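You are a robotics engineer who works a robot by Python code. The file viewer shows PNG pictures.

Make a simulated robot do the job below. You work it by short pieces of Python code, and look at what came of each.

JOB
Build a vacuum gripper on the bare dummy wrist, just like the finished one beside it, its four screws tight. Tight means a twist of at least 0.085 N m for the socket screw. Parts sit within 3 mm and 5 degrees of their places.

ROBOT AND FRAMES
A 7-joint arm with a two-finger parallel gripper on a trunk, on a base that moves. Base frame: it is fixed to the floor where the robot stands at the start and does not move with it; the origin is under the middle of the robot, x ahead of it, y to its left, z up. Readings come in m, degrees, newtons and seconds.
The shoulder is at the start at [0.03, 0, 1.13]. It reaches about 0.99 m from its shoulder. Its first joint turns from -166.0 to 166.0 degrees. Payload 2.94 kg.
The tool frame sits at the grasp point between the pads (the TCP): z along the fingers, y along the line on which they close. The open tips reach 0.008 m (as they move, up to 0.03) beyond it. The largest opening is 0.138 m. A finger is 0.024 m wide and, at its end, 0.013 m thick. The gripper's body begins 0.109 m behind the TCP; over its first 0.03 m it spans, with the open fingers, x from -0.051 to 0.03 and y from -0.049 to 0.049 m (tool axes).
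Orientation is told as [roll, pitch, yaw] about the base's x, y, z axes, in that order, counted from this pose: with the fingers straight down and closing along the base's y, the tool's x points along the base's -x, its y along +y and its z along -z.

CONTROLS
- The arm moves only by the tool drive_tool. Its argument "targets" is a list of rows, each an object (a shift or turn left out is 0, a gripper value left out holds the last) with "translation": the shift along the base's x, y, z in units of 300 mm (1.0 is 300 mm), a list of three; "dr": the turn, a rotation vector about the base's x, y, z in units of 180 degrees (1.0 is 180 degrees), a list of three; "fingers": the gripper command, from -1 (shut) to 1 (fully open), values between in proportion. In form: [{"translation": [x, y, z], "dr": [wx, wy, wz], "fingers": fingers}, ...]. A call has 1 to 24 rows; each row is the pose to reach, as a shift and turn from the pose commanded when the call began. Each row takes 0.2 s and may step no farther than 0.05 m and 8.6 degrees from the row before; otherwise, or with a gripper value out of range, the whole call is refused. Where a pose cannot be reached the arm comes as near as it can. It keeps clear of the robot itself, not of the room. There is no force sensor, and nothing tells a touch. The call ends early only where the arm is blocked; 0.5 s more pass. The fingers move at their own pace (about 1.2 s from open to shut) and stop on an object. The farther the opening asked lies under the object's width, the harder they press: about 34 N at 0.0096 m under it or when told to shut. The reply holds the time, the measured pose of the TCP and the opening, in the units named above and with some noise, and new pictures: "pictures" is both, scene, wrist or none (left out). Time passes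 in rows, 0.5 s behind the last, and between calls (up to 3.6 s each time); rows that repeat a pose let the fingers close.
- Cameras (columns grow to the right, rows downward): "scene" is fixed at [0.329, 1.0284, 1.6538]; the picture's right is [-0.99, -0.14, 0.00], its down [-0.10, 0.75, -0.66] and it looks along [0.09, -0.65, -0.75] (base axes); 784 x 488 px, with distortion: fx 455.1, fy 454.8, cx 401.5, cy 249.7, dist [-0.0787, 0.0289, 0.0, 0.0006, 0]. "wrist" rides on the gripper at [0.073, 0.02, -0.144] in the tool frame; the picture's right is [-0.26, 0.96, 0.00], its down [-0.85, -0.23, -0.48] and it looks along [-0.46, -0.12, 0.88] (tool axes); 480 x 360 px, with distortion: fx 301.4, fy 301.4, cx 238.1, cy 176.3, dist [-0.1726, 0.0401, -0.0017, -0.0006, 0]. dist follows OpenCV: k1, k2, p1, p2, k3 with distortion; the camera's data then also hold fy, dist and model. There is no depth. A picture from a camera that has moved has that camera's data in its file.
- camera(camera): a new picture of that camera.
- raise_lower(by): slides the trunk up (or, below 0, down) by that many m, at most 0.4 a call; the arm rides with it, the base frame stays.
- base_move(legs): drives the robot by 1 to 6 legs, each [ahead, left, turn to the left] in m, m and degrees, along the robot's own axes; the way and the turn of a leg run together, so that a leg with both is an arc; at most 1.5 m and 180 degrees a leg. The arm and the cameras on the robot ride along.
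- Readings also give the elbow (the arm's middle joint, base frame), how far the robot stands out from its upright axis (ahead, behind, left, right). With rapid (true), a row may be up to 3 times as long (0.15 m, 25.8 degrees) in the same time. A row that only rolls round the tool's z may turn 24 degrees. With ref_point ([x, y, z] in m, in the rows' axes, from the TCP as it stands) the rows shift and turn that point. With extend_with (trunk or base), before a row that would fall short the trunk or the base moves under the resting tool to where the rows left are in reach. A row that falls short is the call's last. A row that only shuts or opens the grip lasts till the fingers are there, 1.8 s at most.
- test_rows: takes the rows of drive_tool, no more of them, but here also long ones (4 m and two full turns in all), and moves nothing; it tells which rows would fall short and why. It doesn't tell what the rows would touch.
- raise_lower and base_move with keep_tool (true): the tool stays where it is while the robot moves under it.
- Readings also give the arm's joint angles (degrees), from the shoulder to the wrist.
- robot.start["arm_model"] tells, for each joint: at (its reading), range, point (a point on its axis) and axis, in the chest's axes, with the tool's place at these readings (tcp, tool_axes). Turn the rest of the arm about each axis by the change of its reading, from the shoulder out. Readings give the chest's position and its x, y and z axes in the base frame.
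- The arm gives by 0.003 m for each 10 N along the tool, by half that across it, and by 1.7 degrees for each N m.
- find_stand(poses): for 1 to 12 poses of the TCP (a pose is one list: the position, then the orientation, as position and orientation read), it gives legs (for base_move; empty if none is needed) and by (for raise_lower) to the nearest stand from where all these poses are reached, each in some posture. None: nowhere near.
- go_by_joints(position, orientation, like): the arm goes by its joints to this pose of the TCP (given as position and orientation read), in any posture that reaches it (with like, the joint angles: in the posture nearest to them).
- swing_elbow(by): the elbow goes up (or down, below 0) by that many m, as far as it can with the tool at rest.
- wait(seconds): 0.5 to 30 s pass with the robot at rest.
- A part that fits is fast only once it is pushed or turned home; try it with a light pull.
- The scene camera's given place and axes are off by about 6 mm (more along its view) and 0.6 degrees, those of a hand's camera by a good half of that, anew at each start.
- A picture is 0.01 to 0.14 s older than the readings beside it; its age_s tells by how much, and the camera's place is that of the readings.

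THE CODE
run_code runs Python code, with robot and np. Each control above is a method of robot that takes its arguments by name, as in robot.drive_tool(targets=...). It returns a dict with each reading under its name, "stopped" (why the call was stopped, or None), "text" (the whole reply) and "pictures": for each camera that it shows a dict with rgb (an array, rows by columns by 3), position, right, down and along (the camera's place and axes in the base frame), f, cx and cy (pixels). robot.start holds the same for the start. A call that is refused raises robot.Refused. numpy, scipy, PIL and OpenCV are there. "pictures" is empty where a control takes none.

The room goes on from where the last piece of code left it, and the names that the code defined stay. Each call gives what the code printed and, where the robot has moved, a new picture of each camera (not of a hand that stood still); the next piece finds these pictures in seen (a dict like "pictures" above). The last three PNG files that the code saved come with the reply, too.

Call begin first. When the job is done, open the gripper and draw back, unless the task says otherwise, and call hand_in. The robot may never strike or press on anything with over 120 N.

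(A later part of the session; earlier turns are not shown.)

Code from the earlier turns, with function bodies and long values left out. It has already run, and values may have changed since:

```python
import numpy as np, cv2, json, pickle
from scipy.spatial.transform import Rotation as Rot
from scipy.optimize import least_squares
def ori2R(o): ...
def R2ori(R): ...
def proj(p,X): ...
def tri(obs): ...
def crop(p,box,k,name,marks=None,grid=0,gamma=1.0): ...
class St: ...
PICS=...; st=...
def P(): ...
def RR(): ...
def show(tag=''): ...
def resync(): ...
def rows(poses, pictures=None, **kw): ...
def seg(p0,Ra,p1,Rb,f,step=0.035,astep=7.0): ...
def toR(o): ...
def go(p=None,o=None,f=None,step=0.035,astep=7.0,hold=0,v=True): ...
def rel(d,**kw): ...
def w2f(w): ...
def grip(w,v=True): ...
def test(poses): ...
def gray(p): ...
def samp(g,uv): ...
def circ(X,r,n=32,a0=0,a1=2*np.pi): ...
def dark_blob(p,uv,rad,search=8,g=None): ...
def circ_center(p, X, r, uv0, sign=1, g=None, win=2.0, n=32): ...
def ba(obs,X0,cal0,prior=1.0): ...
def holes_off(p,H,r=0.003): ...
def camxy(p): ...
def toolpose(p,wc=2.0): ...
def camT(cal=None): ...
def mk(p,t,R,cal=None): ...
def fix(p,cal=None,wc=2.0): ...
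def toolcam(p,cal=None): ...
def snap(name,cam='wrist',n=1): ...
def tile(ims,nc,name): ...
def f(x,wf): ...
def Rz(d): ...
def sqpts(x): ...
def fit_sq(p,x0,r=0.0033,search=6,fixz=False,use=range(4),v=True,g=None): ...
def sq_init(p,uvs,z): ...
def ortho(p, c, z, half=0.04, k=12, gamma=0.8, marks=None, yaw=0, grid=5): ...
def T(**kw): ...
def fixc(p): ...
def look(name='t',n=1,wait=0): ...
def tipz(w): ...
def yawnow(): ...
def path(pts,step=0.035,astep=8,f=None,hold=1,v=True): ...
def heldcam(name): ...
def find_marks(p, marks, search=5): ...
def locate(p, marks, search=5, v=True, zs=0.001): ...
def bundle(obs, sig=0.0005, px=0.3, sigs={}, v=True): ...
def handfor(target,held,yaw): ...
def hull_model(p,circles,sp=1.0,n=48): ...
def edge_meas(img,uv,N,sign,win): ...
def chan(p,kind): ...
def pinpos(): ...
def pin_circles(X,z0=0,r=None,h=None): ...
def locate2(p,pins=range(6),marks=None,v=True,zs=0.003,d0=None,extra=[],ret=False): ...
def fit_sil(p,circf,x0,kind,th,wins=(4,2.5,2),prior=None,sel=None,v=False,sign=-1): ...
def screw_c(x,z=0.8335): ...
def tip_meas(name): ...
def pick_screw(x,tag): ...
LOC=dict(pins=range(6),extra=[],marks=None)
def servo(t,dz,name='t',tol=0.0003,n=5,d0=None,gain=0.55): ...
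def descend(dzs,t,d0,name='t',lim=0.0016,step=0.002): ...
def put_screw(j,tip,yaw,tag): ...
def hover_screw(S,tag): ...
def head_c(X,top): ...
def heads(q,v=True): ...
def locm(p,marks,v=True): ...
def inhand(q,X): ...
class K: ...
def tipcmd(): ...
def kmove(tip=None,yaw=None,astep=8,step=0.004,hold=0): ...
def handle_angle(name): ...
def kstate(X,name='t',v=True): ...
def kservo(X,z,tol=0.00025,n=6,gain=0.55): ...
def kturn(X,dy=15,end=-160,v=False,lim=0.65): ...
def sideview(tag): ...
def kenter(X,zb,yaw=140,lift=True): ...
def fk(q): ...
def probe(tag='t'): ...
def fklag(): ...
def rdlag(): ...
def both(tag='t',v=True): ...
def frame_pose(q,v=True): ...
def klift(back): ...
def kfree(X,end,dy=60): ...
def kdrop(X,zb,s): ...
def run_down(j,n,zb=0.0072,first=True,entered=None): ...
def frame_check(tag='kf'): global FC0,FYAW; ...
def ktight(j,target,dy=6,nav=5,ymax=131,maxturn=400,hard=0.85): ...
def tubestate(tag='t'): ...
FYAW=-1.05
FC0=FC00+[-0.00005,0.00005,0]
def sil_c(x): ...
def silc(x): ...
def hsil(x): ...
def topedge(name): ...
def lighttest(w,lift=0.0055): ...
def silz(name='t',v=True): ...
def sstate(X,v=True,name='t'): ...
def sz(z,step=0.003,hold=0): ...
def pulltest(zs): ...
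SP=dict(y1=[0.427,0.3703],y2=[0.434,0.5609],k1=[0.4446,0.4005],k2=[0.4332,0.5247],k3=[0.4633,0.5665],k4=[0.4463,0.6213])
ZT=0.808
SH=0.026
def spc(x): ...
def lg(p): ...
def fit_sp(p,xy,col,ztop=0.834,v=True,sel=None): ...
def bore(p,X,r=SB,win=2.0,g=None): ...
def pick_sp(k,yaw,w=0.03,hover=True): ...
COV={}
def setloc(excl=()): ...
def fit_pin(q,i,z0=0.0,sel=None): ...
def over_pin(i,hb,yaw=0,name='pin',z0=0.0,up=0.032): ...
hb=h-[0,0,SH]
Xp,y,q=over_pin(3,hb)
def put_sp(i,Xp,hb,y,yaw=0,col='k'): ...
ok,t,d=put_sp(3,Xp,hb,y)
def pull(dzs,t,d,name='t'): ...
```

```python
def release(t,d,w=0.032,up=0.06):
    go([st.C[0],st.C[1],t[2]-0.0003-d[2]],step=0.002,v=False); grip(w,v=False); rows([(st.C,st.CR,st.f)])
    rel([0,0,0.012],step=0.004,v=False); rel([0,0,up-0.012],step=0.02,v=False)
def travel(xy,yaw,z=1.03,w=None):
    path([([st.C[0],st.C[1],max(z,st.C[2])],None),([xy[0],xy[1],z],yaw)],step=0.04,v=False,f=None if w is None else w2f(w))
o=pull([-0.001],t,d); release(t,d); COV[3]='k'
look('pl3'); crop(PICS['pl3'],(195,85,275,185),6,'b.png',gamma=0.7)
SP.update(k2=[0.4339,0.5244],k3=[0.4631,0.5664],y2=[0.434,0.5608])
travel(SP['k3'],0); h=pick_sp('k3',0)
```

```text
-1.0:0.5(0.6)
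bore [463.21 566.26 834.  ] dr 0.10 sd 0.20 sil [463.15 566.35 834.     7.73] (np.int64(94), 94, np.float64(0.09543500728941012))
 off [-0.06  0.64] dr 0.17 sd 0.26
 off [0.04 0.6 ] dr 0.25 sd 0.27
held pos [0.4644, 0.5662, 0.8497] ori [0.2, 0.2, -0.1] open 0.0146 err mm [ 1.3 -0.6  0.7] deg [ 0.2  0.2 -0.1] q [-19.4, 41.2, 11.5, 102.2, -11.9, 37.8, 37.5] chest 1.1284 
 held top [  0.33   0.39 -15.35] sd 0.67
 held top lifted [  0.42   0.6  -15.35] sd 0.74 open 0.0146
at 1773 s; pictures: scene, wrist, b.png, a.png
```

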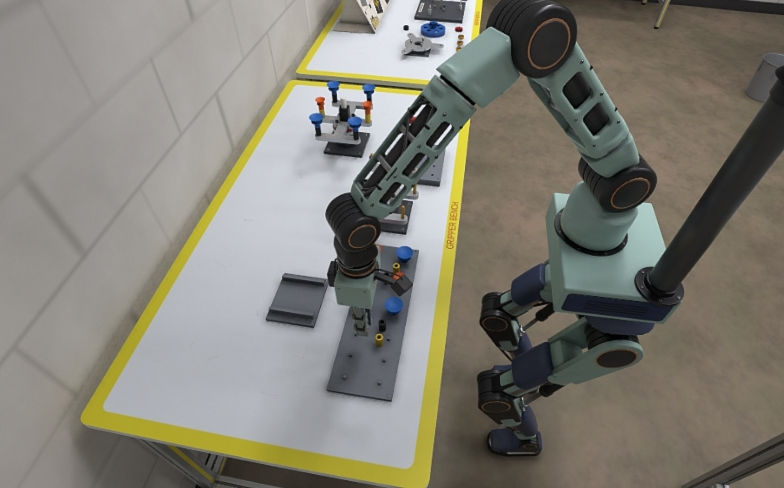

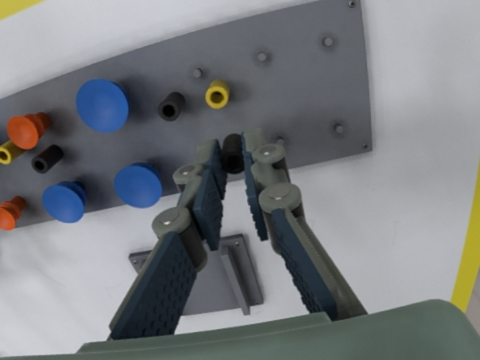

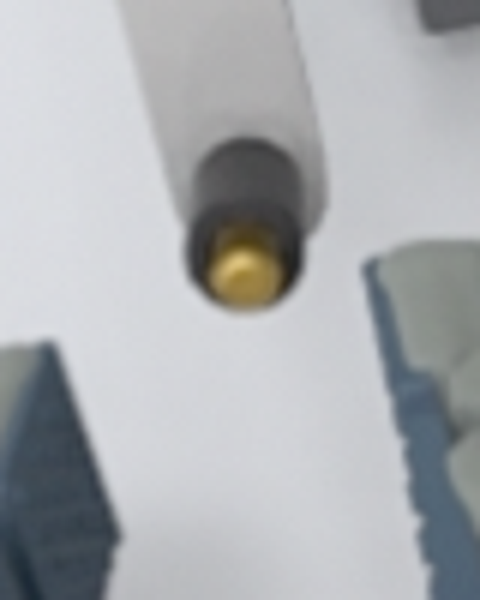

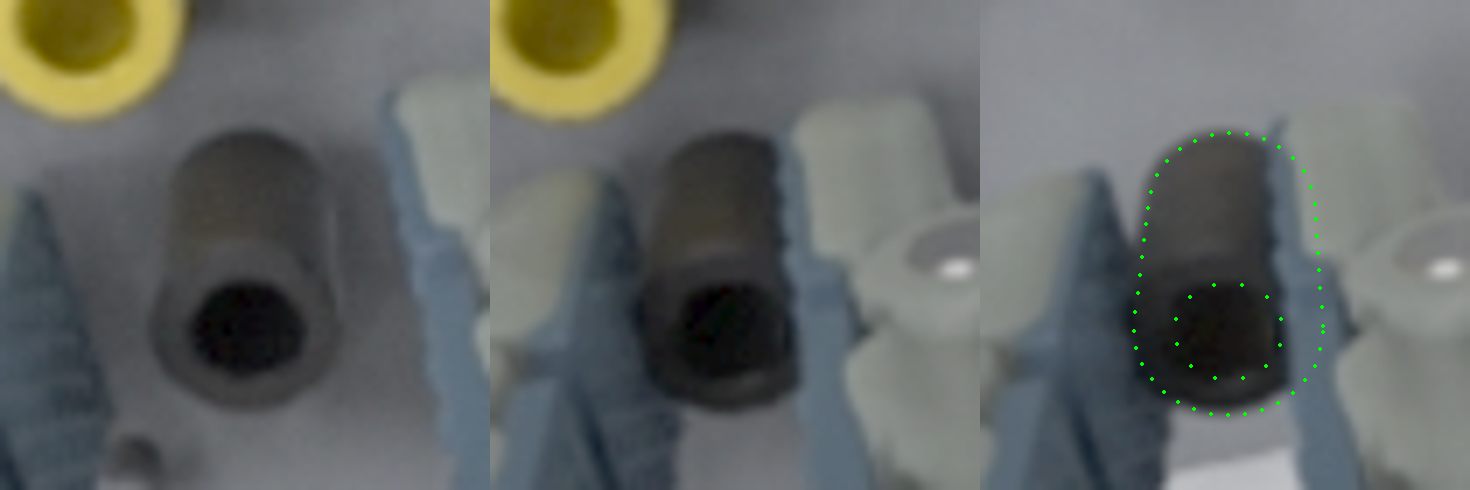

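```python
def held_sp(name,h,col):
    hc=heldcam(name); im=-lg(hc) if col=='k' else chan(hc,'gold')
    sel=lambda uv,N,X: ((uv[:,1]<143)&(uv[:,0]<239))|((uv[:,1]>168)&(uv[:,0]>226)&(uv[:,0]<240))
    x=fit_sil(hc,spc,np.array([h[0],0.0001,h[2],0.00775 if col=='k' else 0.00785]),im,2,wins=(2.5,2),prior=np.array([0.002,0.0004,0.00005,0.0001]),sel=sel)
    print(' held sil',(x*1000).round(2),fit_sil.last[1:]); return x[:3]
held_sp('k4d',[0,0,-0.0147],'k')
hb=held_sp('k3d',h,'k')-[0,0,SH]
Xp,y,q=over_pin(5,hb,0)
ok,t,d=put_sp(5,Xp,hb,y,0)
if ok: release(t,d); COV[5]='k'
look('t'); crop(PICS['t'],(195,85,275,185),6,'a.png',gamma=0.7)
```

```text
held sil [ -0.21   0.12 -14.7    7.74] (np.int64(35), 110, np.float64(0.07014896430557371))
 held sil [  0.    -0.07 -15.35   7.72] (np.int64(36), 109, np.float64(0.036432206462094996))
loc2 bolts 1 sil 3 d mm [-0.2   1.4   0.12] deg [-0.11  0.07  0.07] medres 0.24
 pin 5 off mm [0.01 0.04] (np.int64(55), 55, np.float64(0.2626432240648171))
 servo err mm [-0.21 -0.31 -0.68]
 servo err mm [ 0.06 -0.14 -0.91]
 dz 38.0 true 39.4 lag cam 1.4 read 1.2 xy [-0.06  0.29] [-0.1, 0.1, 0.0] 0.0146
 dz 36.0 true 36.8 lag cam 0.8 read 1.1 xy [0.31 0.02] [-0.1, 0.0, 0.0] 0.0146
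 dz 34.0 true 36.1 lag cam 2.1 read 2.5 xy [ 0.28 -0.19] [-0.1, 0.1, 0.0] 0.0146
 dz 31.0 true 32.1 lag cam 1.1 read 0.6 xy [0.31 0.04] [-0.1, 0.1, 0.0] 0.0146
 dz 27.0 true 28.2 lag cam 1.2 read 0.6 xy [-0.36  0.42] [-0.1, 0.1, 0.0] 0.0146
 dz 20.0 true 20.6 lag cam 0.6 read 0.8 xy [-0.01  0.25] [-0.1, 0.1, 0.0] 0.0146
 dz 12.0 true 12.9 lag cam 0.9 read 1.1 xy [0.08 0.08] [-0.1, 0.1, 0.0] 0.0146
 dz 5.0 true 6.0 lag cam 1.0 read 1.3 xy [-0.29  0.02] [-0.1, 0.1, 0.0] 0.0146
 dz 2.0 true 2.5 lag cam 0.5 read 1.8 xy [-0.11 -0.84] [-0.1, 0.1, 0.0] 0.0146
 dz 0.0 true 0.5 lag cam 0.5 read 1.7 xy [0.1  0.03] [-0.1, 0.1, 0.0] 0.0146
 dz -2.0 true -0.7 lag cam 1.3 read 2.9 xy [ 0.26 -0.79] [0.0, 0.1, 0.0] 0.0146
 dz -4.0 true -0.7 lag cam 3.3 read 4.9 xy [ 0.24 -0.87] [0.0, 0.0, 0.0] 0.0146
at 1791 s; pictures: scene, wrist, a.png
```

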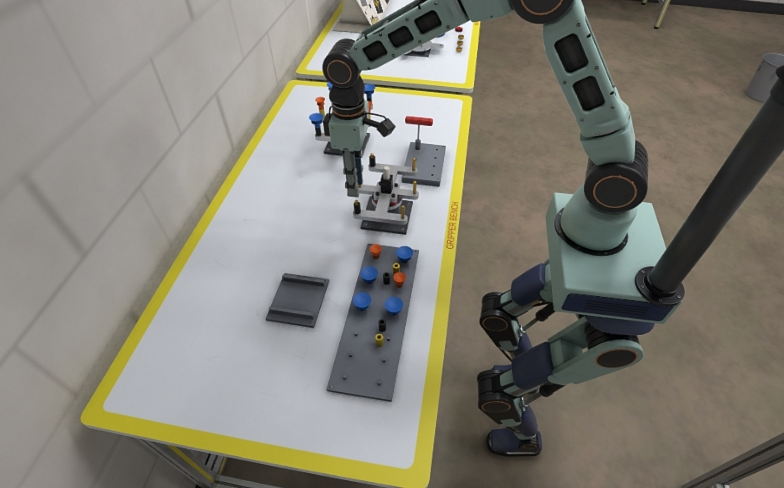

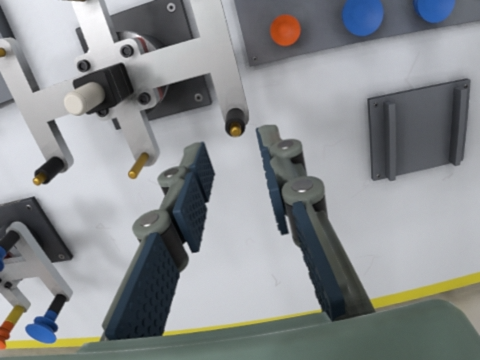

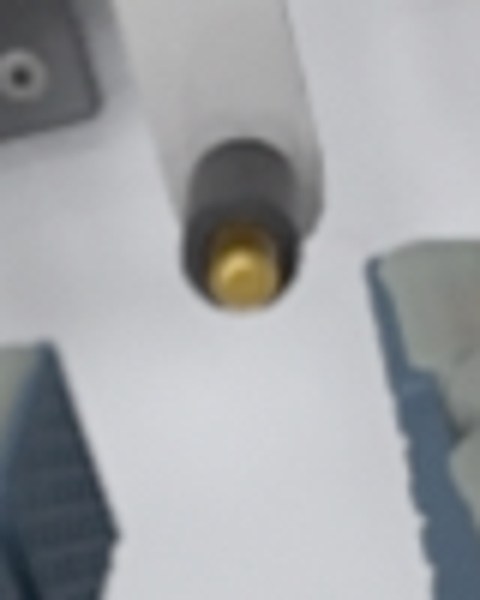

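```python
travel(SP['k2'],90); h=pick_sp('k2',90)
hb=held_sp('k2d',h,'k')-[0,0,SH]
Xp,y,q=over_pin(0,hb,-90)
X,N=hull_model(q,pin_circles(Xp),sp=2)
crop(q,(195,85,275,185),6,'b.png',gamma=0.7,marks=proj(q,X))
```

```text
bore [433.29 524.92 834.  ] dr 0.03 sd 0.19 sil [433.38 524.85 834.01   7.73] (np.int64(94), 94, np.float64(0.09182362669611167))
 off [0.58 0.98] dr -0.09 sd 0.19
 off [ 0.71 -0.1 ] dr 0.01 sd 0.28
 off [-0.48 -0.38] dr 0.11 sd 0.24
held pos [0.4352, 0.5261, 0.8485] ori [-0.1, 0.2, 89.9] open 0.016 err mm [ 1.   0.6 -0.5] deg [-0.2 -0.1 -0.1] q [-7.7, 38.3, 22.1, 111.9, -24.9, 34.4, -43.6] chest 1.1296 
 held top [ -0.45   0.05 -14.75] sd 0.62
 held top lifted [ -0.44   0.38 -14.75] sd 0.76 open 0.016
 held sil [ -0.52   0.01 -14.75   7.7 ] (np.int64(37), 110, np.float64(0.05769558406359465))
loc2 bolts 2 sil 3 d mm [-0.05  1.37  0.84] deg [ 0.01 -0.04 -0.02] medres 0.40
 pin 0 off mm [-0.03  0.18] (np.int64(55), 55, np.float64(0.5280545555137905))
at 1811 s; pictures: scene, wrist, a.png, b.png
```

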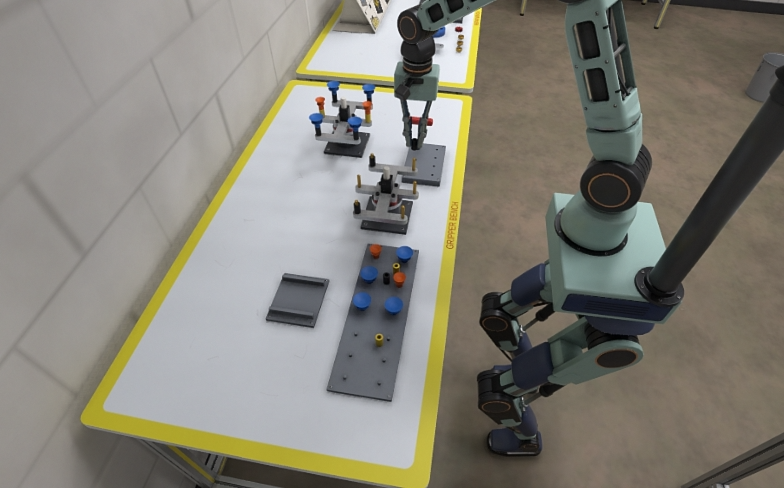

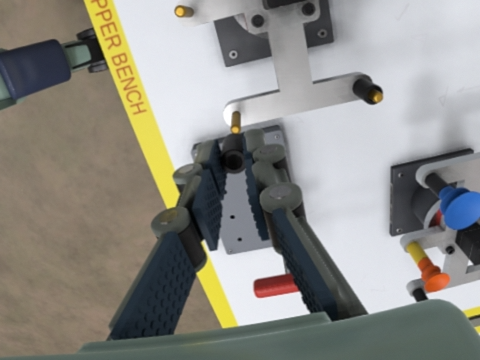

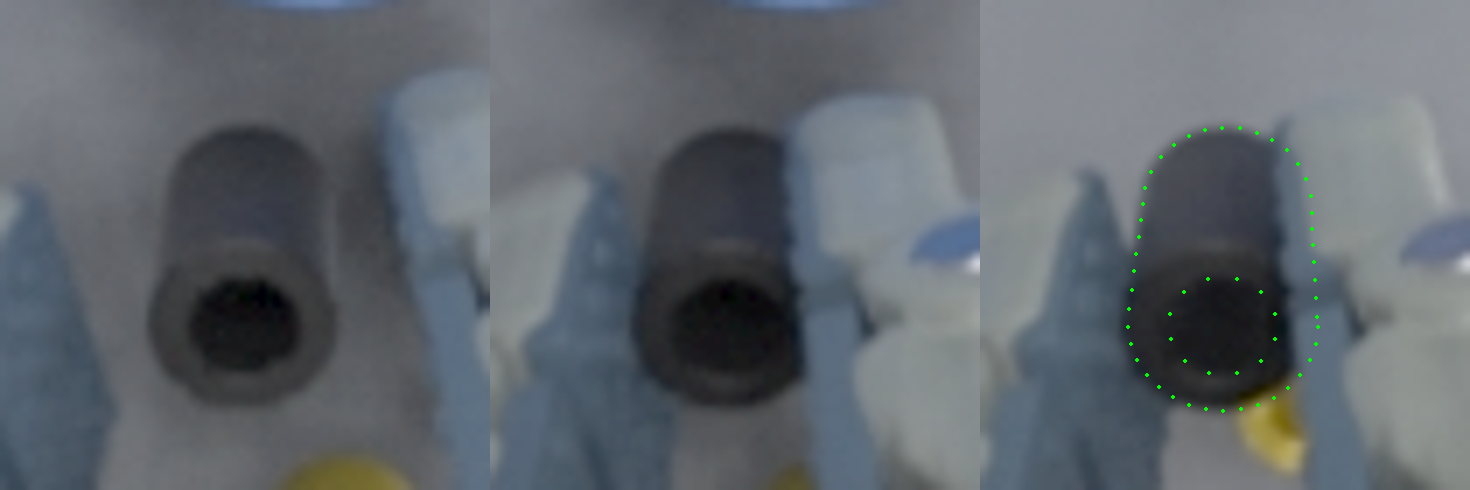

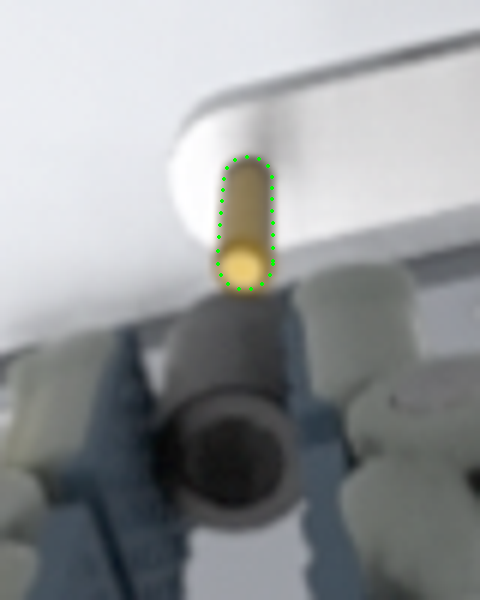

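```python
ok,t,d=put_sp(0,Xp,hb,y,-90)
assert ok
release(t,d); COV[0]='k'
look('t'); crop(PICS['t'],(195,85,275,185),6,'b.png',gamma=0.7)
travel(SP['y2'],0); h=pick_sp('y2',0)
hb=held_sp('y2d',h,'y')-[0,0,SH]
```

```text
servo err mm [ 0.06  0.01 -0.72]
 dz 38.0 true 37.9 lag cam -0.1 read 0.8 xy [ 0.06 -0.02] [-0.1, 0.1, -90.0] 0.016
 dz 36.0 true 35.4 lag cam -0.6 read 0.3 xy [-0.06  0.05] [-0.1, 0.1, -90.0] 0.016
 dz 34.0 true 33.3 lag cam -0.7 read -1.0 xy [-0.12  0.15] [-0.1, 0.1, -90.0] 0.016
 dz 31.0 true 30.2 lag cam -0.8 read -0.5 xy [-0.14  0.11] [-0.1, 0.1, -90.0] 0.016
 dz 27.0 true 26.5 lag cam -0.5 read -0.9 xy [-0.04  0.01] [-0.1, 0.1, -90.0] 0.016
 dz 20.0 true 19.2 lag cam -0.8 read -0.8 xy [-0.69 -0.3 ] [-0.1, 0.1, -90.0] 0.016
 dz 12.0 true 11.5 lag cam -0.5 read 0.7 xy [-0.64 -0.22] [-0.1, 0.1, -90.0] 0.016
 dz 5.0 true 5.4 lag cam 0.4 read 0.1 xy [-0.56 -0.33] [-0.1, 0.1, -90.0] 0.016
 dz 2.0 true 2.3 lag cam 0.3 read 0.5 xy [-0.54 -0.23] [-0.1, 0.1, -90.0] 0.016
 dz 0.0 true 0.2 lag cam 0.2 read 0.2 xy [-0.26 -0.42] [-0.1, 0.1, -90.0] 0.016
 dz -2.0 true 0.2 lag cam 2.2 read 2.2 xy [-0.33 -0.34] [0.0, 0.1, -90.0] 0.016
 dz -4.0 true 0.2 lag cam 4.2 read 4.2 xy [-0.33 -0.37] [0.0, 0.1, -90.0] 0.016
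bore [435.1  560.63 834.  ] dr 0.29 sd 0.26 sil [434.96 560.68 834.     7.88] (np.int64(95), 95, np.float64(0.090997164357276))
 off [-0.51  0.32] dr 0.11 sd 0.26
 off [-0.47  0.02] dr 0.05 sd 0.20
held pos [0.4358, 0.5608, 0.8494] ori [-0.1, 0.2, 0.0] open 0.016 err mm [ 1.1 -0.1  0.4] deg [-0.1  0.2  0. ] q [-17.2, 38.8, 15.3, 108.3, -16.7, 35.2, 43.1] chest 1.1282 
 held top [ -0.27   0.14 -15.2 ] sd 0.41
 held top lifted [ -0.25   0.08 -15.2 ] sd 0.25 open 0.016
 held sil [ -0.39   0.01 -15.2    8.  ] (np.int64(38), 112, np.float64(0.10533587648259157))
at 1835 s; pictures: scene, wrist, b.png, a.png
```

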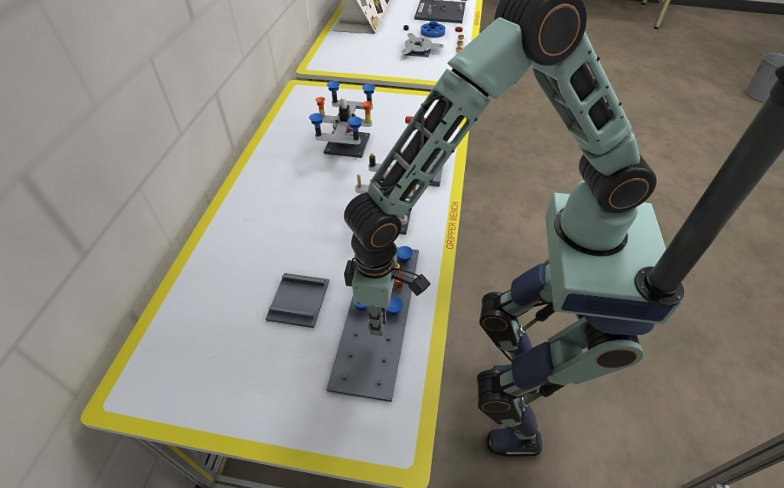

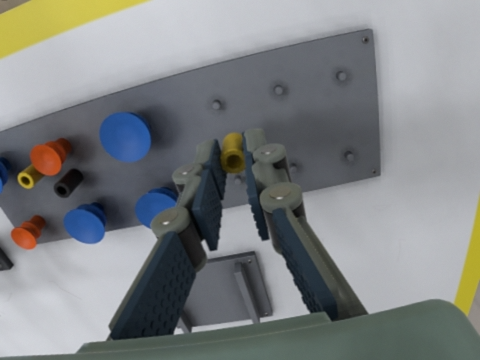

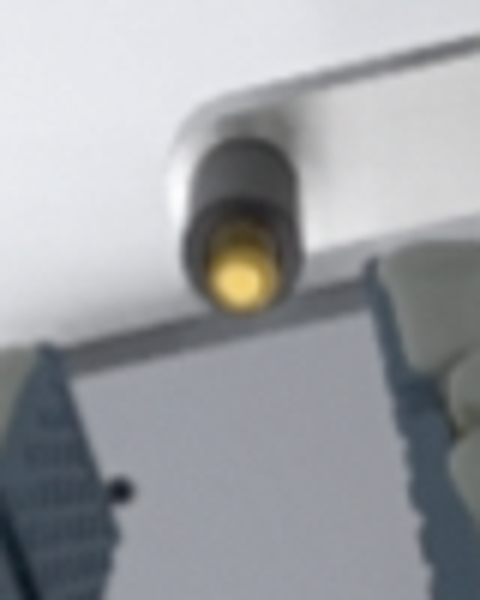

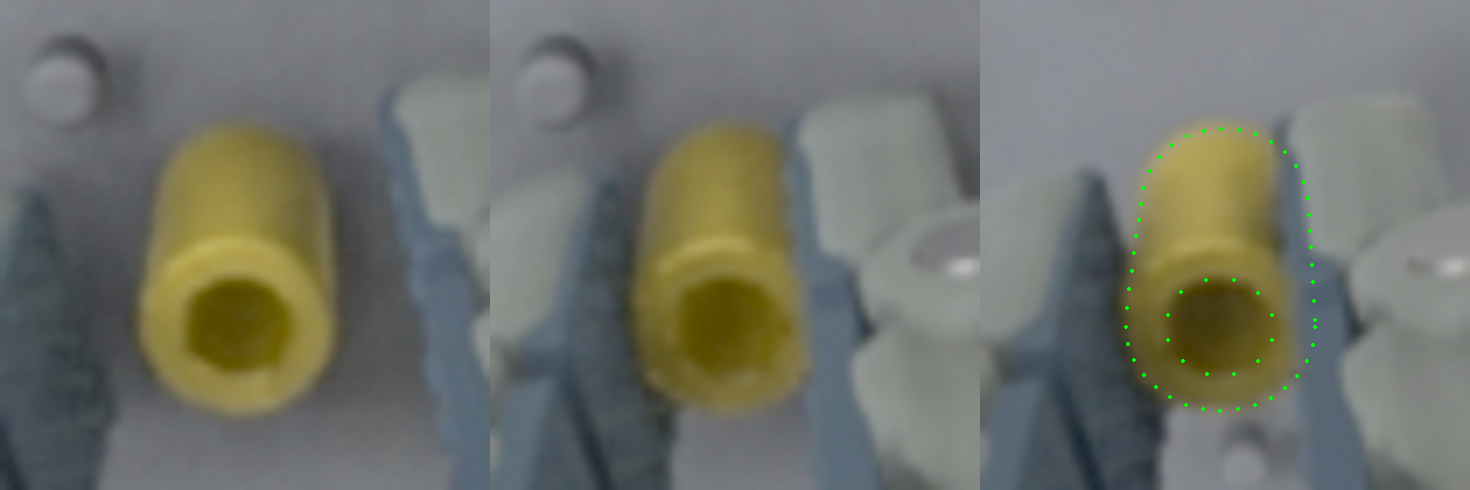

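```python
Xp,y,q=over_pin(4,hb,0,up=0.036)
SCR=sqpts([FC0[0],FC0[1],FC0[2],FYAW])
def headc(x): return [(np.array([x[0],x[1],FC0[2]]),x[3]),(np.array([x[0],x[1],x[2]]),x[3])]
mk_=[]
for name,qq in (('now',q),('sl6',locate2(fixc('sl6'),ret=True,v=False,pins=range(6))[1])):
  for S in SCR:
    try:
        x=fit_sil(qq,headc,np.array([S[0],S[1],FC0[2]+0.006,0.005]),'dark',10,wins=(3,2),prior=np.array([0.001,0.001,0.002,0.002]))
        print(name,((x[:3]-S)*1000).round(2),round(x[3]*1000,2),fit_sil.last[1:])
        if name=='now': mk_.append(proj(q,hull_model(q,headc(x),sp=2)[0]))
    except Exception as e: print(name,'fail',e)
X,N=hull_model(q,pin_circles(Xp),sp=2)
crop(q,(150,0,330,180),6,'a.png',gamma=0.7,marks=np.vstack(mk_+[proj(q,X)]))
```

```text
loc2 bolts 2 sil 3 d mm [-0.65  1.56 -0.14] deg [-0.1   0.05  0.03] medres 0.26
 pin 4 off mm [-0. -0.] (np.int64(54), 54, np.float64(0.36876289106827187))
now [-0.18  0.33  4.74] 4.73 (np.int64(41), 41, np.float64(0.05069743807250405))
now [0.05 0.36 6.  ] 4.71 (np.int64(12), 41, np.float64(0.03727470687444168))
now [-0.31  0.25  6.48] 4.73 (np.int64(39), 39, np.float64(0.06581096386977947))
now [-0.19  0.37  4.5 ] 4.69 (np.int64(35), 39, np.float64(0.05398711758189734))
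sl6 [-0.64  0.88  5.07] 4.12 (np.int64(24), 30, np.float64(0.09333842444252127))
sl6 [-0.17  0.3   3.73] 4.69 (np.int64(35), 35, np.float64(0.05552987855876523))
sl6 [-0.21  0.49  5.54] 4.67 (np.int64(36), 36, np.float64(0.06830147322465052))
sl6 [-0.22  0.33  4.02] 4.67 (np.int64(33), 33, np.float64(0.06603282074283356))
at 1840 s; pictures: scene, wrist, a.png
```

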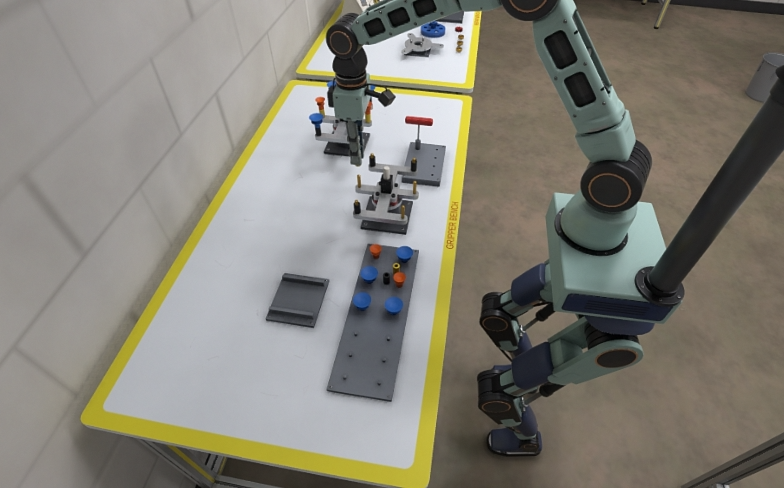

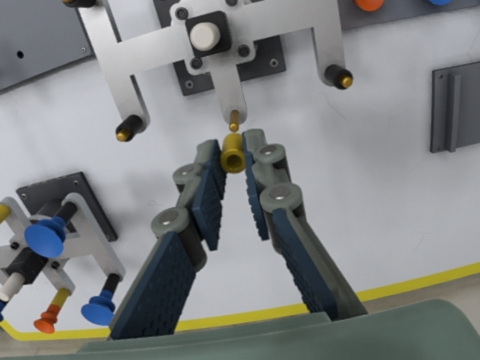

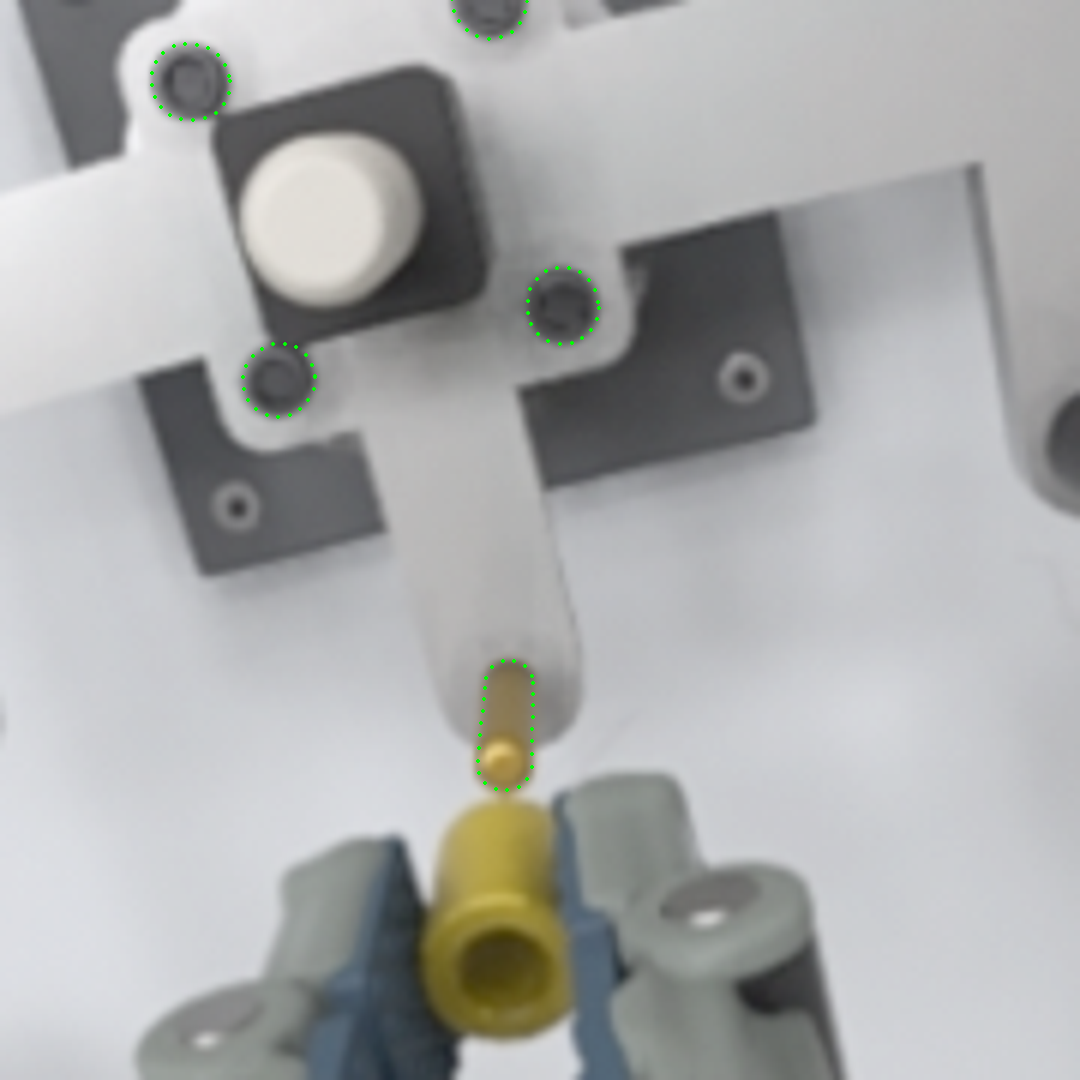

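```python
HEADS=[(headc([S[0]-0.0002,S[1]+0.00035,FC0[2]+0.005,0.0047]),'dark',12) for S in SCR]
LOC['extra']=HEADS
setloc([4]); y=locate2(fixc('pin'),**LOC)
ok,t,d=put_sp(4,Xp,hb,y,0,col='y')
assert ok
release(t,d); COV[4]='y'
look('t'); crop(PICS['t'],(195,85,275,185),6,'b.png',gamma=0.7)
```

```text
loc2 bolts 2 sil 5 d mm [-0.7   1.54 -0.14] deg [-0.1   0.02  0.02] medres 0.09
 servo err mm [0.69 0.62 0.22]
 servo err mm [-0.39 -0.67  0.16]
 servo err mm [0.55 0.7  0.21]
 servo err mm [-0.21 -0.48 -0.07]
 dz 38.0 true 37.6 lag cam -0.4 read -0.9 xy [-0.16 -0.48] [-0.1, 0.2, 0.0] 0.016
 dz 36.0 true 35.7 lag cam -0.3 read -1.1 xy [-0.17 -0.31] [0.0, 0.2, 0.0] 0.016
 dz 34.0 true 34.7 lag cam 0.7 read 1.4 xy [-0.25 -0.19] [-0.1, 0.2, 0.0] 0.016
 dz 31.0 true 31.1 lag cam 0.1 read 0.4 xy [-0.24 -0.23] [0.0, 0.2, 0.0] 0.016
 dz 27.0 true 26.4 lag cam -0.6 read -0.1 xy [-0.11 -0.24] [-0.1, 0.2, 0.0] 0.016
 dz 20.0 true 20.0 lag cam 0.0 read 0.0 xy [-0.37 -0.25] [-0.1, 0.1, 0.0] 0.016
 dz 12.0 true 11.2 lag cam -0.8 read -0.6 xy [-0.22 -0.14] [-0.1, 0.2, 0.0] 0.016
 dz 5.0 true 4.5 lag cam -0.5 read -0.9 xy [-0.09 -0.18] [-0.1, 0.2, 0.0] 0.016
 dz 2.0 true 1.3 lag cam -0.7 read 1.0 xy [-0.15 -0.15] [-0.1, 0.2, 0.0] 0.016
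 dz 0.0 true 0.4 lag cam 0.4 read 1.9 xy [-0.25 -0.08] [-0.1, 0.2, 0.0] 0.016
 dz -2.0 true -0.0 lag cam 2.0 read 3.6 xy [-0.18 -0.12] [-0.1, 0.1, 0.0] 0.016
 dz -4.0 true -0.0 lag cam 4.0 read 5.5 xy [-0.19 -0.11] [-0.1, 0.1, 0.0] 0.016
at 1855 s; pictures: scene, wrist, b.png
```

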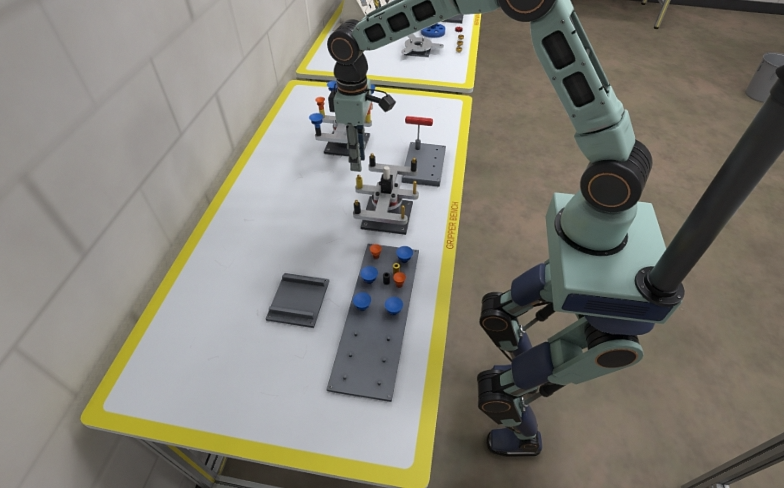

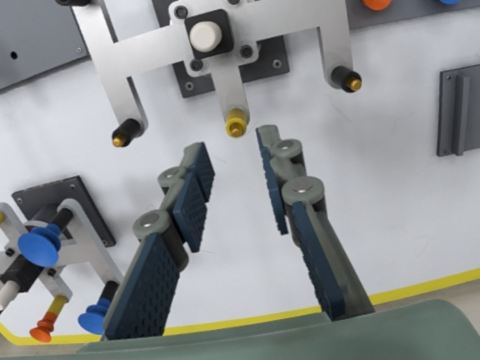

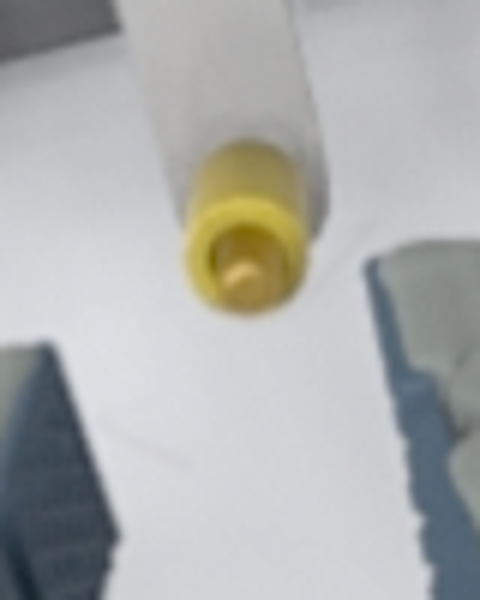

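```python
CP=dict(o1=[0.4142,0.4048],o2=[0.4831,0.3281],b1=[0.4127,0.3297],b2=[0.4841,0.4034],b3=[0.4155,0.4795],b4=[0.485,0.479])
travel([0.46,0.50],-90,w=0.10)
Rt=Rot.from_euler('x',-35,degrees=True).as_matrix()@ori2R([0,0,-90])
print(R2ori(Rt), Rt[:,2])
test([([0.455,0.51,0.905],Rt)])
go([0.455,0.51,0.96],Rt,v=False); go([0.455,0.51,0.905],Rt,step=0.02)
p=look('cu0',n=3)
crop(p,(60,40,420,300),4,'a.png',gamma=0.8,marks=proj(p,[v+[0.8365] for v in CP.values()]))
```

```text
[ -0. -35. -90.] [ 0.     -0.5736 -0.8192]
every row is in reach
go pos [0.4555, 0.5105, 0.9052] ori [-0.1, -35.1, -89.9] open 0.1001 err mm [0.5 0.5 0.2] deg [-0.1  0.1  0. ] q [-40.7, 45.4, -3.9, 91.0, -26.3, 68.7, 142.6] chest 1.1294
at 1861 s; pictures: scene, wrist, a.png
```

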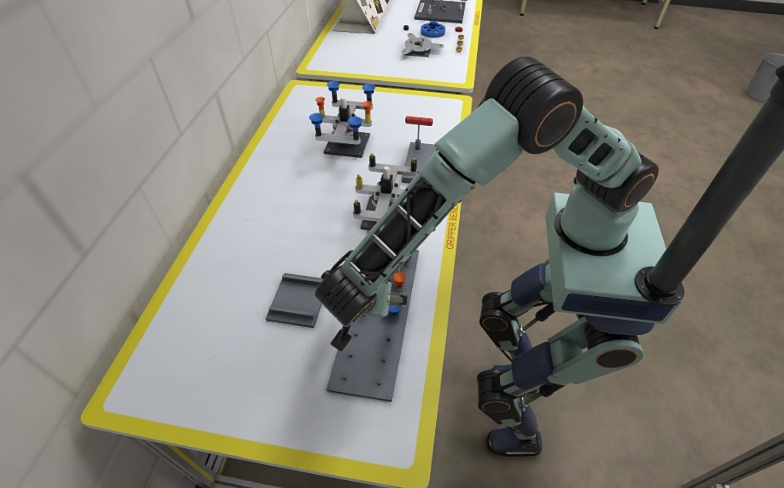

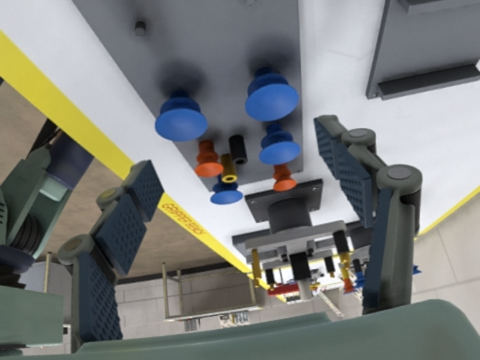

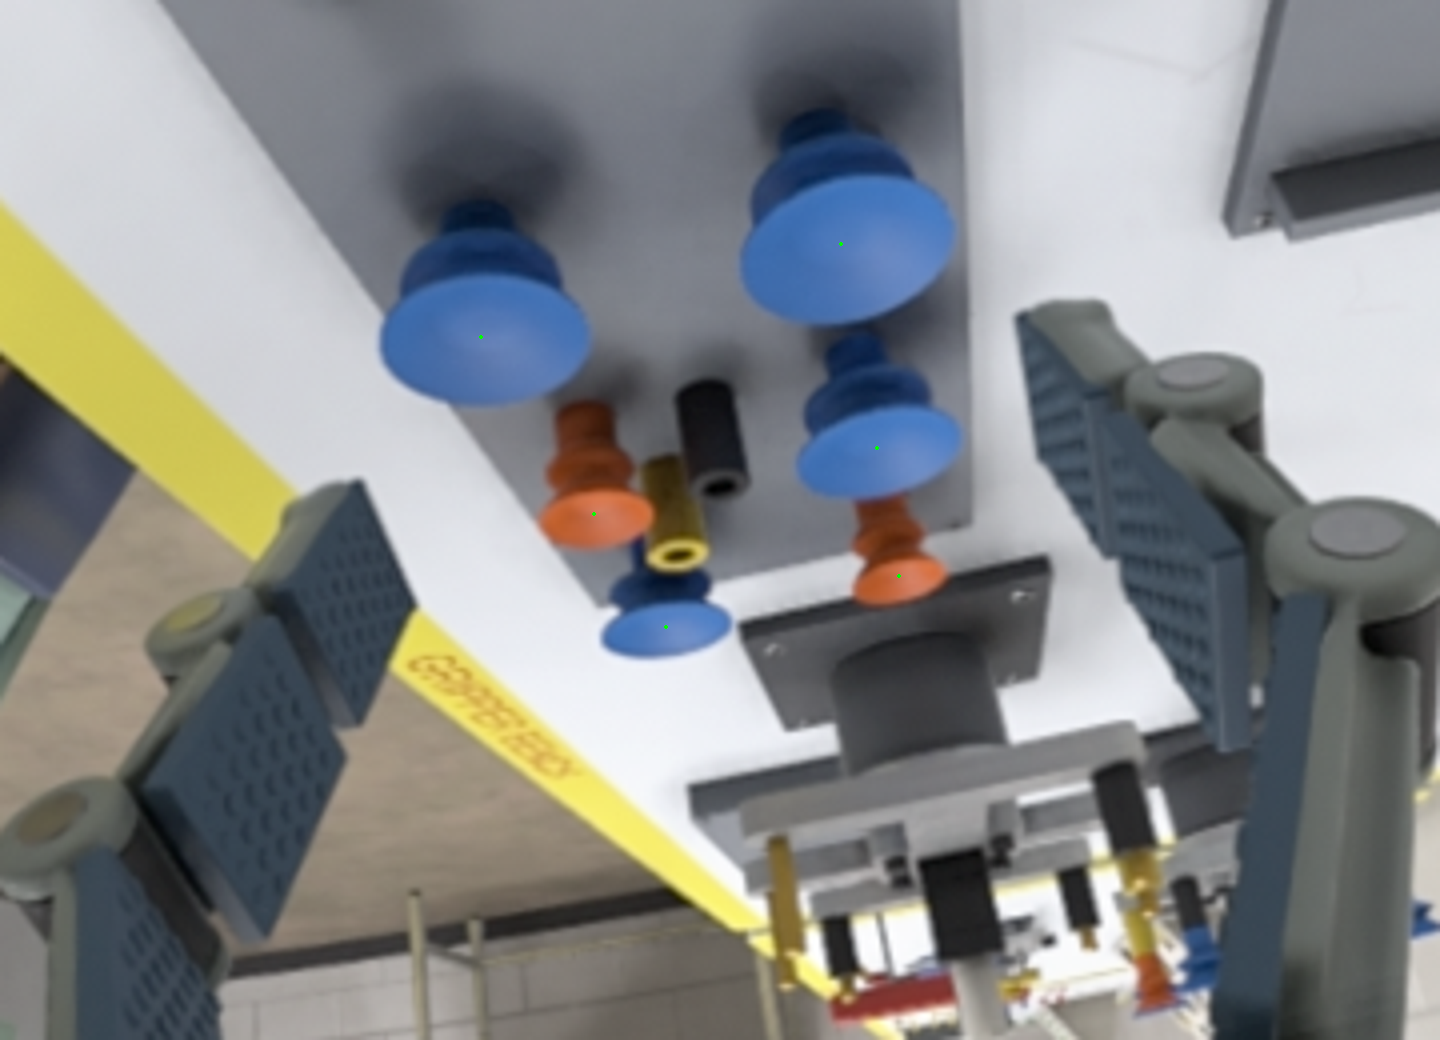

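```python
def rim_edges(p,X,r,kind,win=3,far=True,n=60,th=4,sel=None):
    C=circ(X,r,n); uv=proj(p,C); c=proj(p,X)[0]
    T=np.roll(uv,-1,0)-np.roll(uv,1,0); N=np.c_[T[:,1],-T[:,0]]; N/=np.linalg.norm(N,axis=1,keepdims=True); N*=np.sign((N*(uv-c)).sum(1))[:,None]
    m,s=edge_meas(chan(p,kind),uv,N,-1,win); k=s>th
    if far:
        v=(X-p['position'])*[1,1,0]; v/=np.linalg.norm(v); k&=((C-X)@v>-0.35*r)
    if sel is not None: k&=sel(uv)
    return k,m,N
def fit_rim(ps,x0,kind,prior=(0.003,0.003,0.003,0.002),far=True,sel=None,v=True,wins=(4,2.5,2)):
    x0=np.array(x0,float); x=x0.copy()
    for win in wins:
        E=[rim_edges(p,x[:3],x[3],kind,win,far,sel=sel) for p in ps]
        def f(x): return np.concatenate([(((proj(p,circ(x[:3],x[3],60))-m)*N).sum(1))[k]/0.2 for p,(k,m,N) in zip(ps,E)]+[(x-x0)/prior])
        s=least_squares(f,x,x_scale=0.001,loss='cauchy'); x=s.x
    if v: print(' rim',(x*1000).round(2),'n',[int(e[0].sum()) for e in E],'res %.2f'%(np.median(np.abs(s.fun[:-4]))*0.2))
    return x
pa,pb=fix('cu0'),fix('sp0')
RIM={}
for k in ['b3','b2','o1','o2']:
    print(k,end=''); RIM[k]=fit_rim([pa,pb],CP[k]+[0.838,0.02 if k[0]=='b' else 0.013],'blue' if k[0]=='b' else 'orange')
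print('b4',end=''); RIM['b4']=fit_rim([pa,fix('y2d')],CP['b4']+[0.838,0.02],'blue')
M=[]
for k in ['b3','o1','b4']:
    x=RIM[k]; M+=[proj(pa,circ(x[:3],x[3],24)),proj(pa,circ([x[0],x[1],ZT],0.007,12))]
crop(pa,(145,55,310,185),8,'a.png',gamma=0.6,marks=np.vstack(M))
go([0.455,0.49,0.97],Rt,step=0.025,v=False); go([0.4155,0.4795,0.97],0)
```

```text
b3 rim [416.22 479.99 838.93  19.63] n [37, 37] res 0.16
b2 rim [484.12 404.14 839.1   19.56] n [37, 37] res 0.14
o1 rim [414.74 405.63 839.07  13.8 ] n [37, 37] res 0.08
o2 rim [482.45 330.8  839.99  13.44] n [37, 37] res 0.13
b4 rim [485.67 478.89 839.36  19.77] n [36, 19] res 0.11
go pos [0.4149, 0.4789, 0.9707] ori [-0.1, 0.0, 0.3] open 0.1001 err mm [-0.6 -0.6  0.7] deg [-0.1 -0.   0.3] q [-2.4, 19.0, 21.6, 116.2, -9.5, 46.4, 29.1] chest 1.1295
at 1865 s; pictures: scene, wrist, a.png
```

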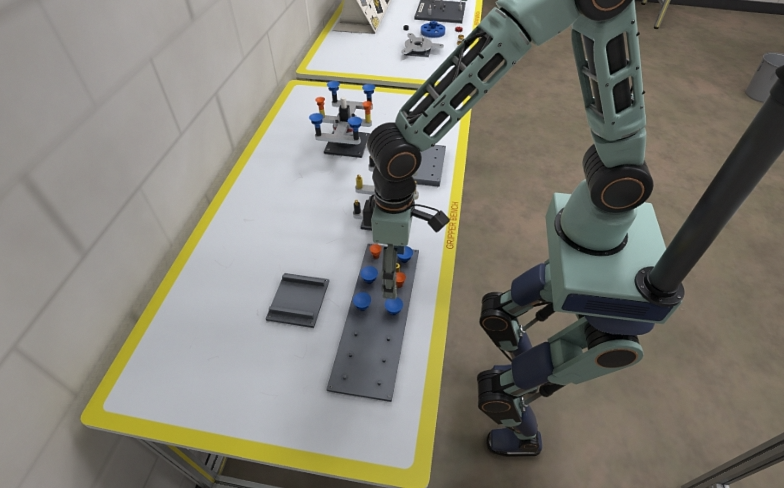

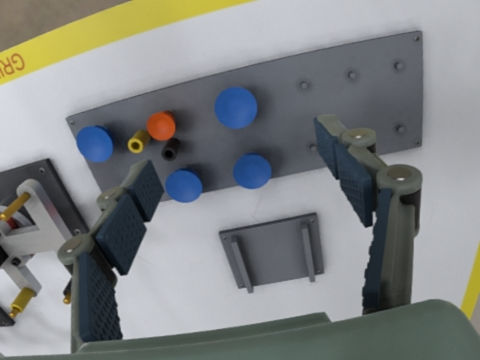

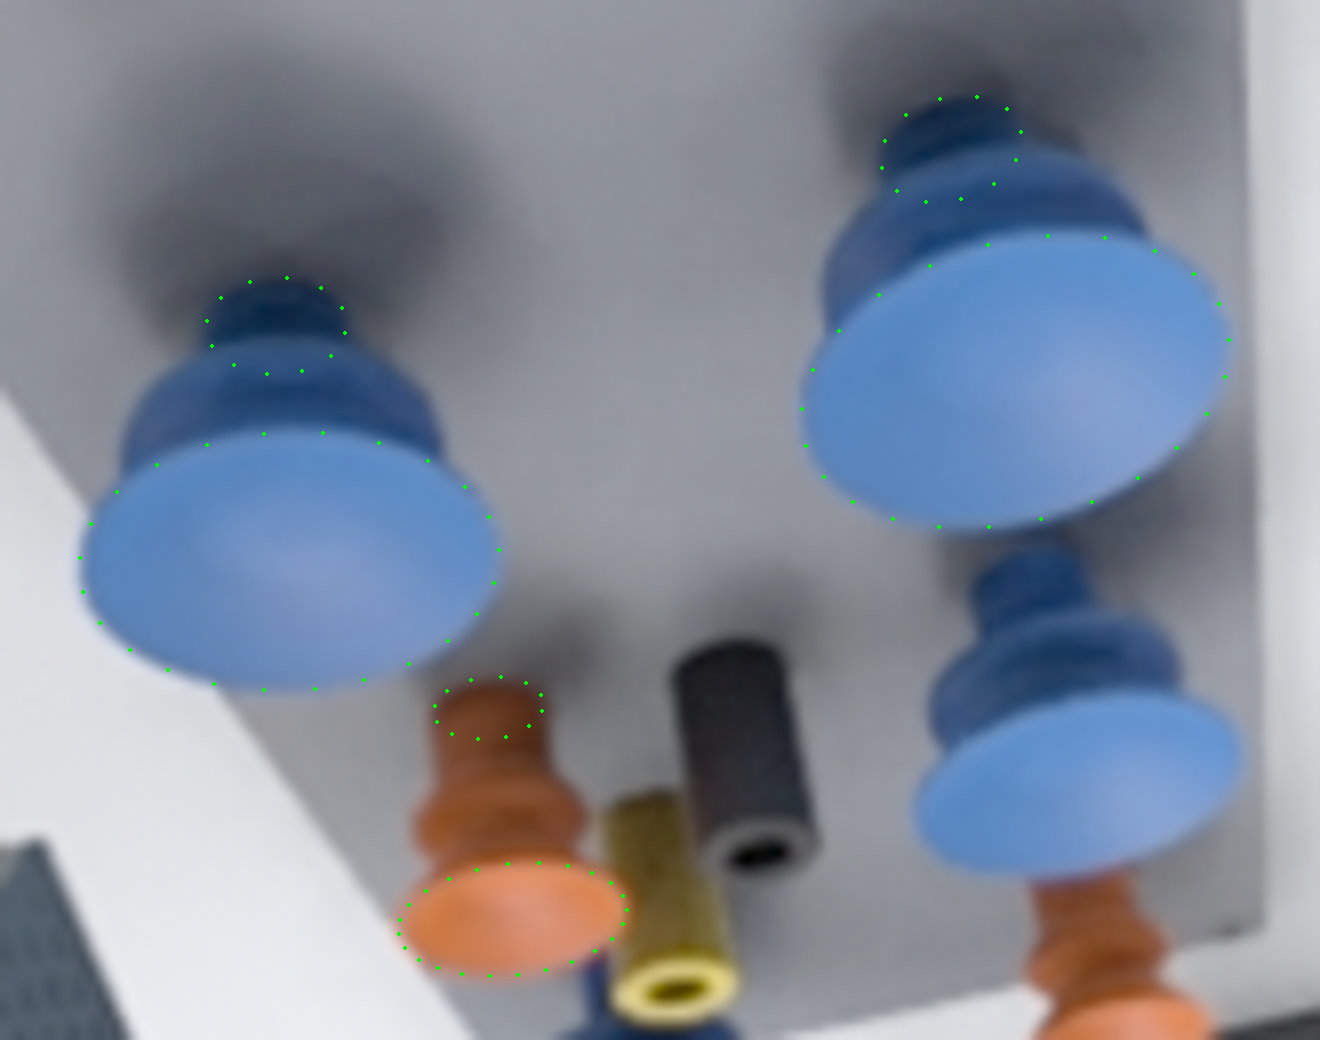

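```python
CH=0.031; ZR=0.839; CR_={'b':0.0197,'o':0.0138}; CK={'b':'blue','o':'orange'}
for k in RIM: 
    if k!='o2': CP[k]=list(RIM[k][:2])
def rimfit(p,xy,col,z=ZR,sel=None,far=True,v=True):
    return fit_rim([p],[xy[0],xy[1],z,CR_[col]],CK[col],prior=(0.003,0.003,0.00005,0.0002),far=far,sel=sel,v=v)
def pick_cup(k,yaw,clear=0.008,under=0.008):
    xy=np.array(CP[k]); col=k[0]; D=2*CR_[col]; w=D+2*clear
    go([xy[0],xy[1],0.91],yaw,f=w2f(w),step=0.03,v=False); go([xy[0],xy[1],0.885],step=0.008,v=False)
    p=look(k+'a',n=2); x=rimfit(p,xy,col); assert np.linalg.norm(x[:2]-xy)<0.004,'moved?'; xy=x[:2]
    go([xy[0],xy[1],0.8564],step=0.005,v=False)
    for i in range(3):
        p=look(k+'b'); x=rimfit(p,xy,col,v=False); e=x[:2]-st.C[:2]; print(' off',(e*1000).round(2))
        assert np.linalg.norm(e)<0.003
        if np.linalg.norm(e)<0.0006 or i==2: break
        rel([e[0]*0.65,e[1]*0.65,0],v=False)
    grip(D+0.004,v=False); grip(D-under,v=False); rows([(st.C,st.CR,st.f)]*2); show('held')
    zt=ZR-(st.C[2]+P()[2])/2
    look(k+'c',n=2); return zt
def heldrim(name,col,zt,v=True):
    hc=heldcam(name)
    sel=lambda uv: (uv[:,0]<(255 if col=='b' else 246))&(uv[:,0]>(215 if col=='b' else 222))
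    return rimfit(hc,[0,0],col,zt,sel=sel,far=False,v=v)[:3]
zt=pick_cup('b3',0); h=heldrim('b3c','b',zt)
hc=heldcam('b3c')
tile([crop(PICS['b3b'],(180,105,290,205),6,None,gamma=0.7),crop(hc,(180,105,290,205),6,None,gamma=0.7,marks=proj(hc,circ(h,0.0197,30)),grid=10)],2,'a.png')
```

```text
rim [415.83 479.14 839.    19.81] n [37] res 0.07
 off [-0.76  0.74]
 off [-0.67 -0.35]
 off [ 0.37 -0.18]
held pos [0.4149, 0.481, 0.858] ori [0.0, -0.1, 0.1] open 0.0396 err mm [-0.   1.6  1.6] deg [ 0.  -0.1  0.1] q [-7.9, 32.6, 15.4, 119.3, -16.6, 30.1, 35.4] chest 1.1295 
 rim [  0.46   0.33 -18.2   20.24] n [24] res 0.15
at 1872 s; pictures: scene, wrist, a.png
```

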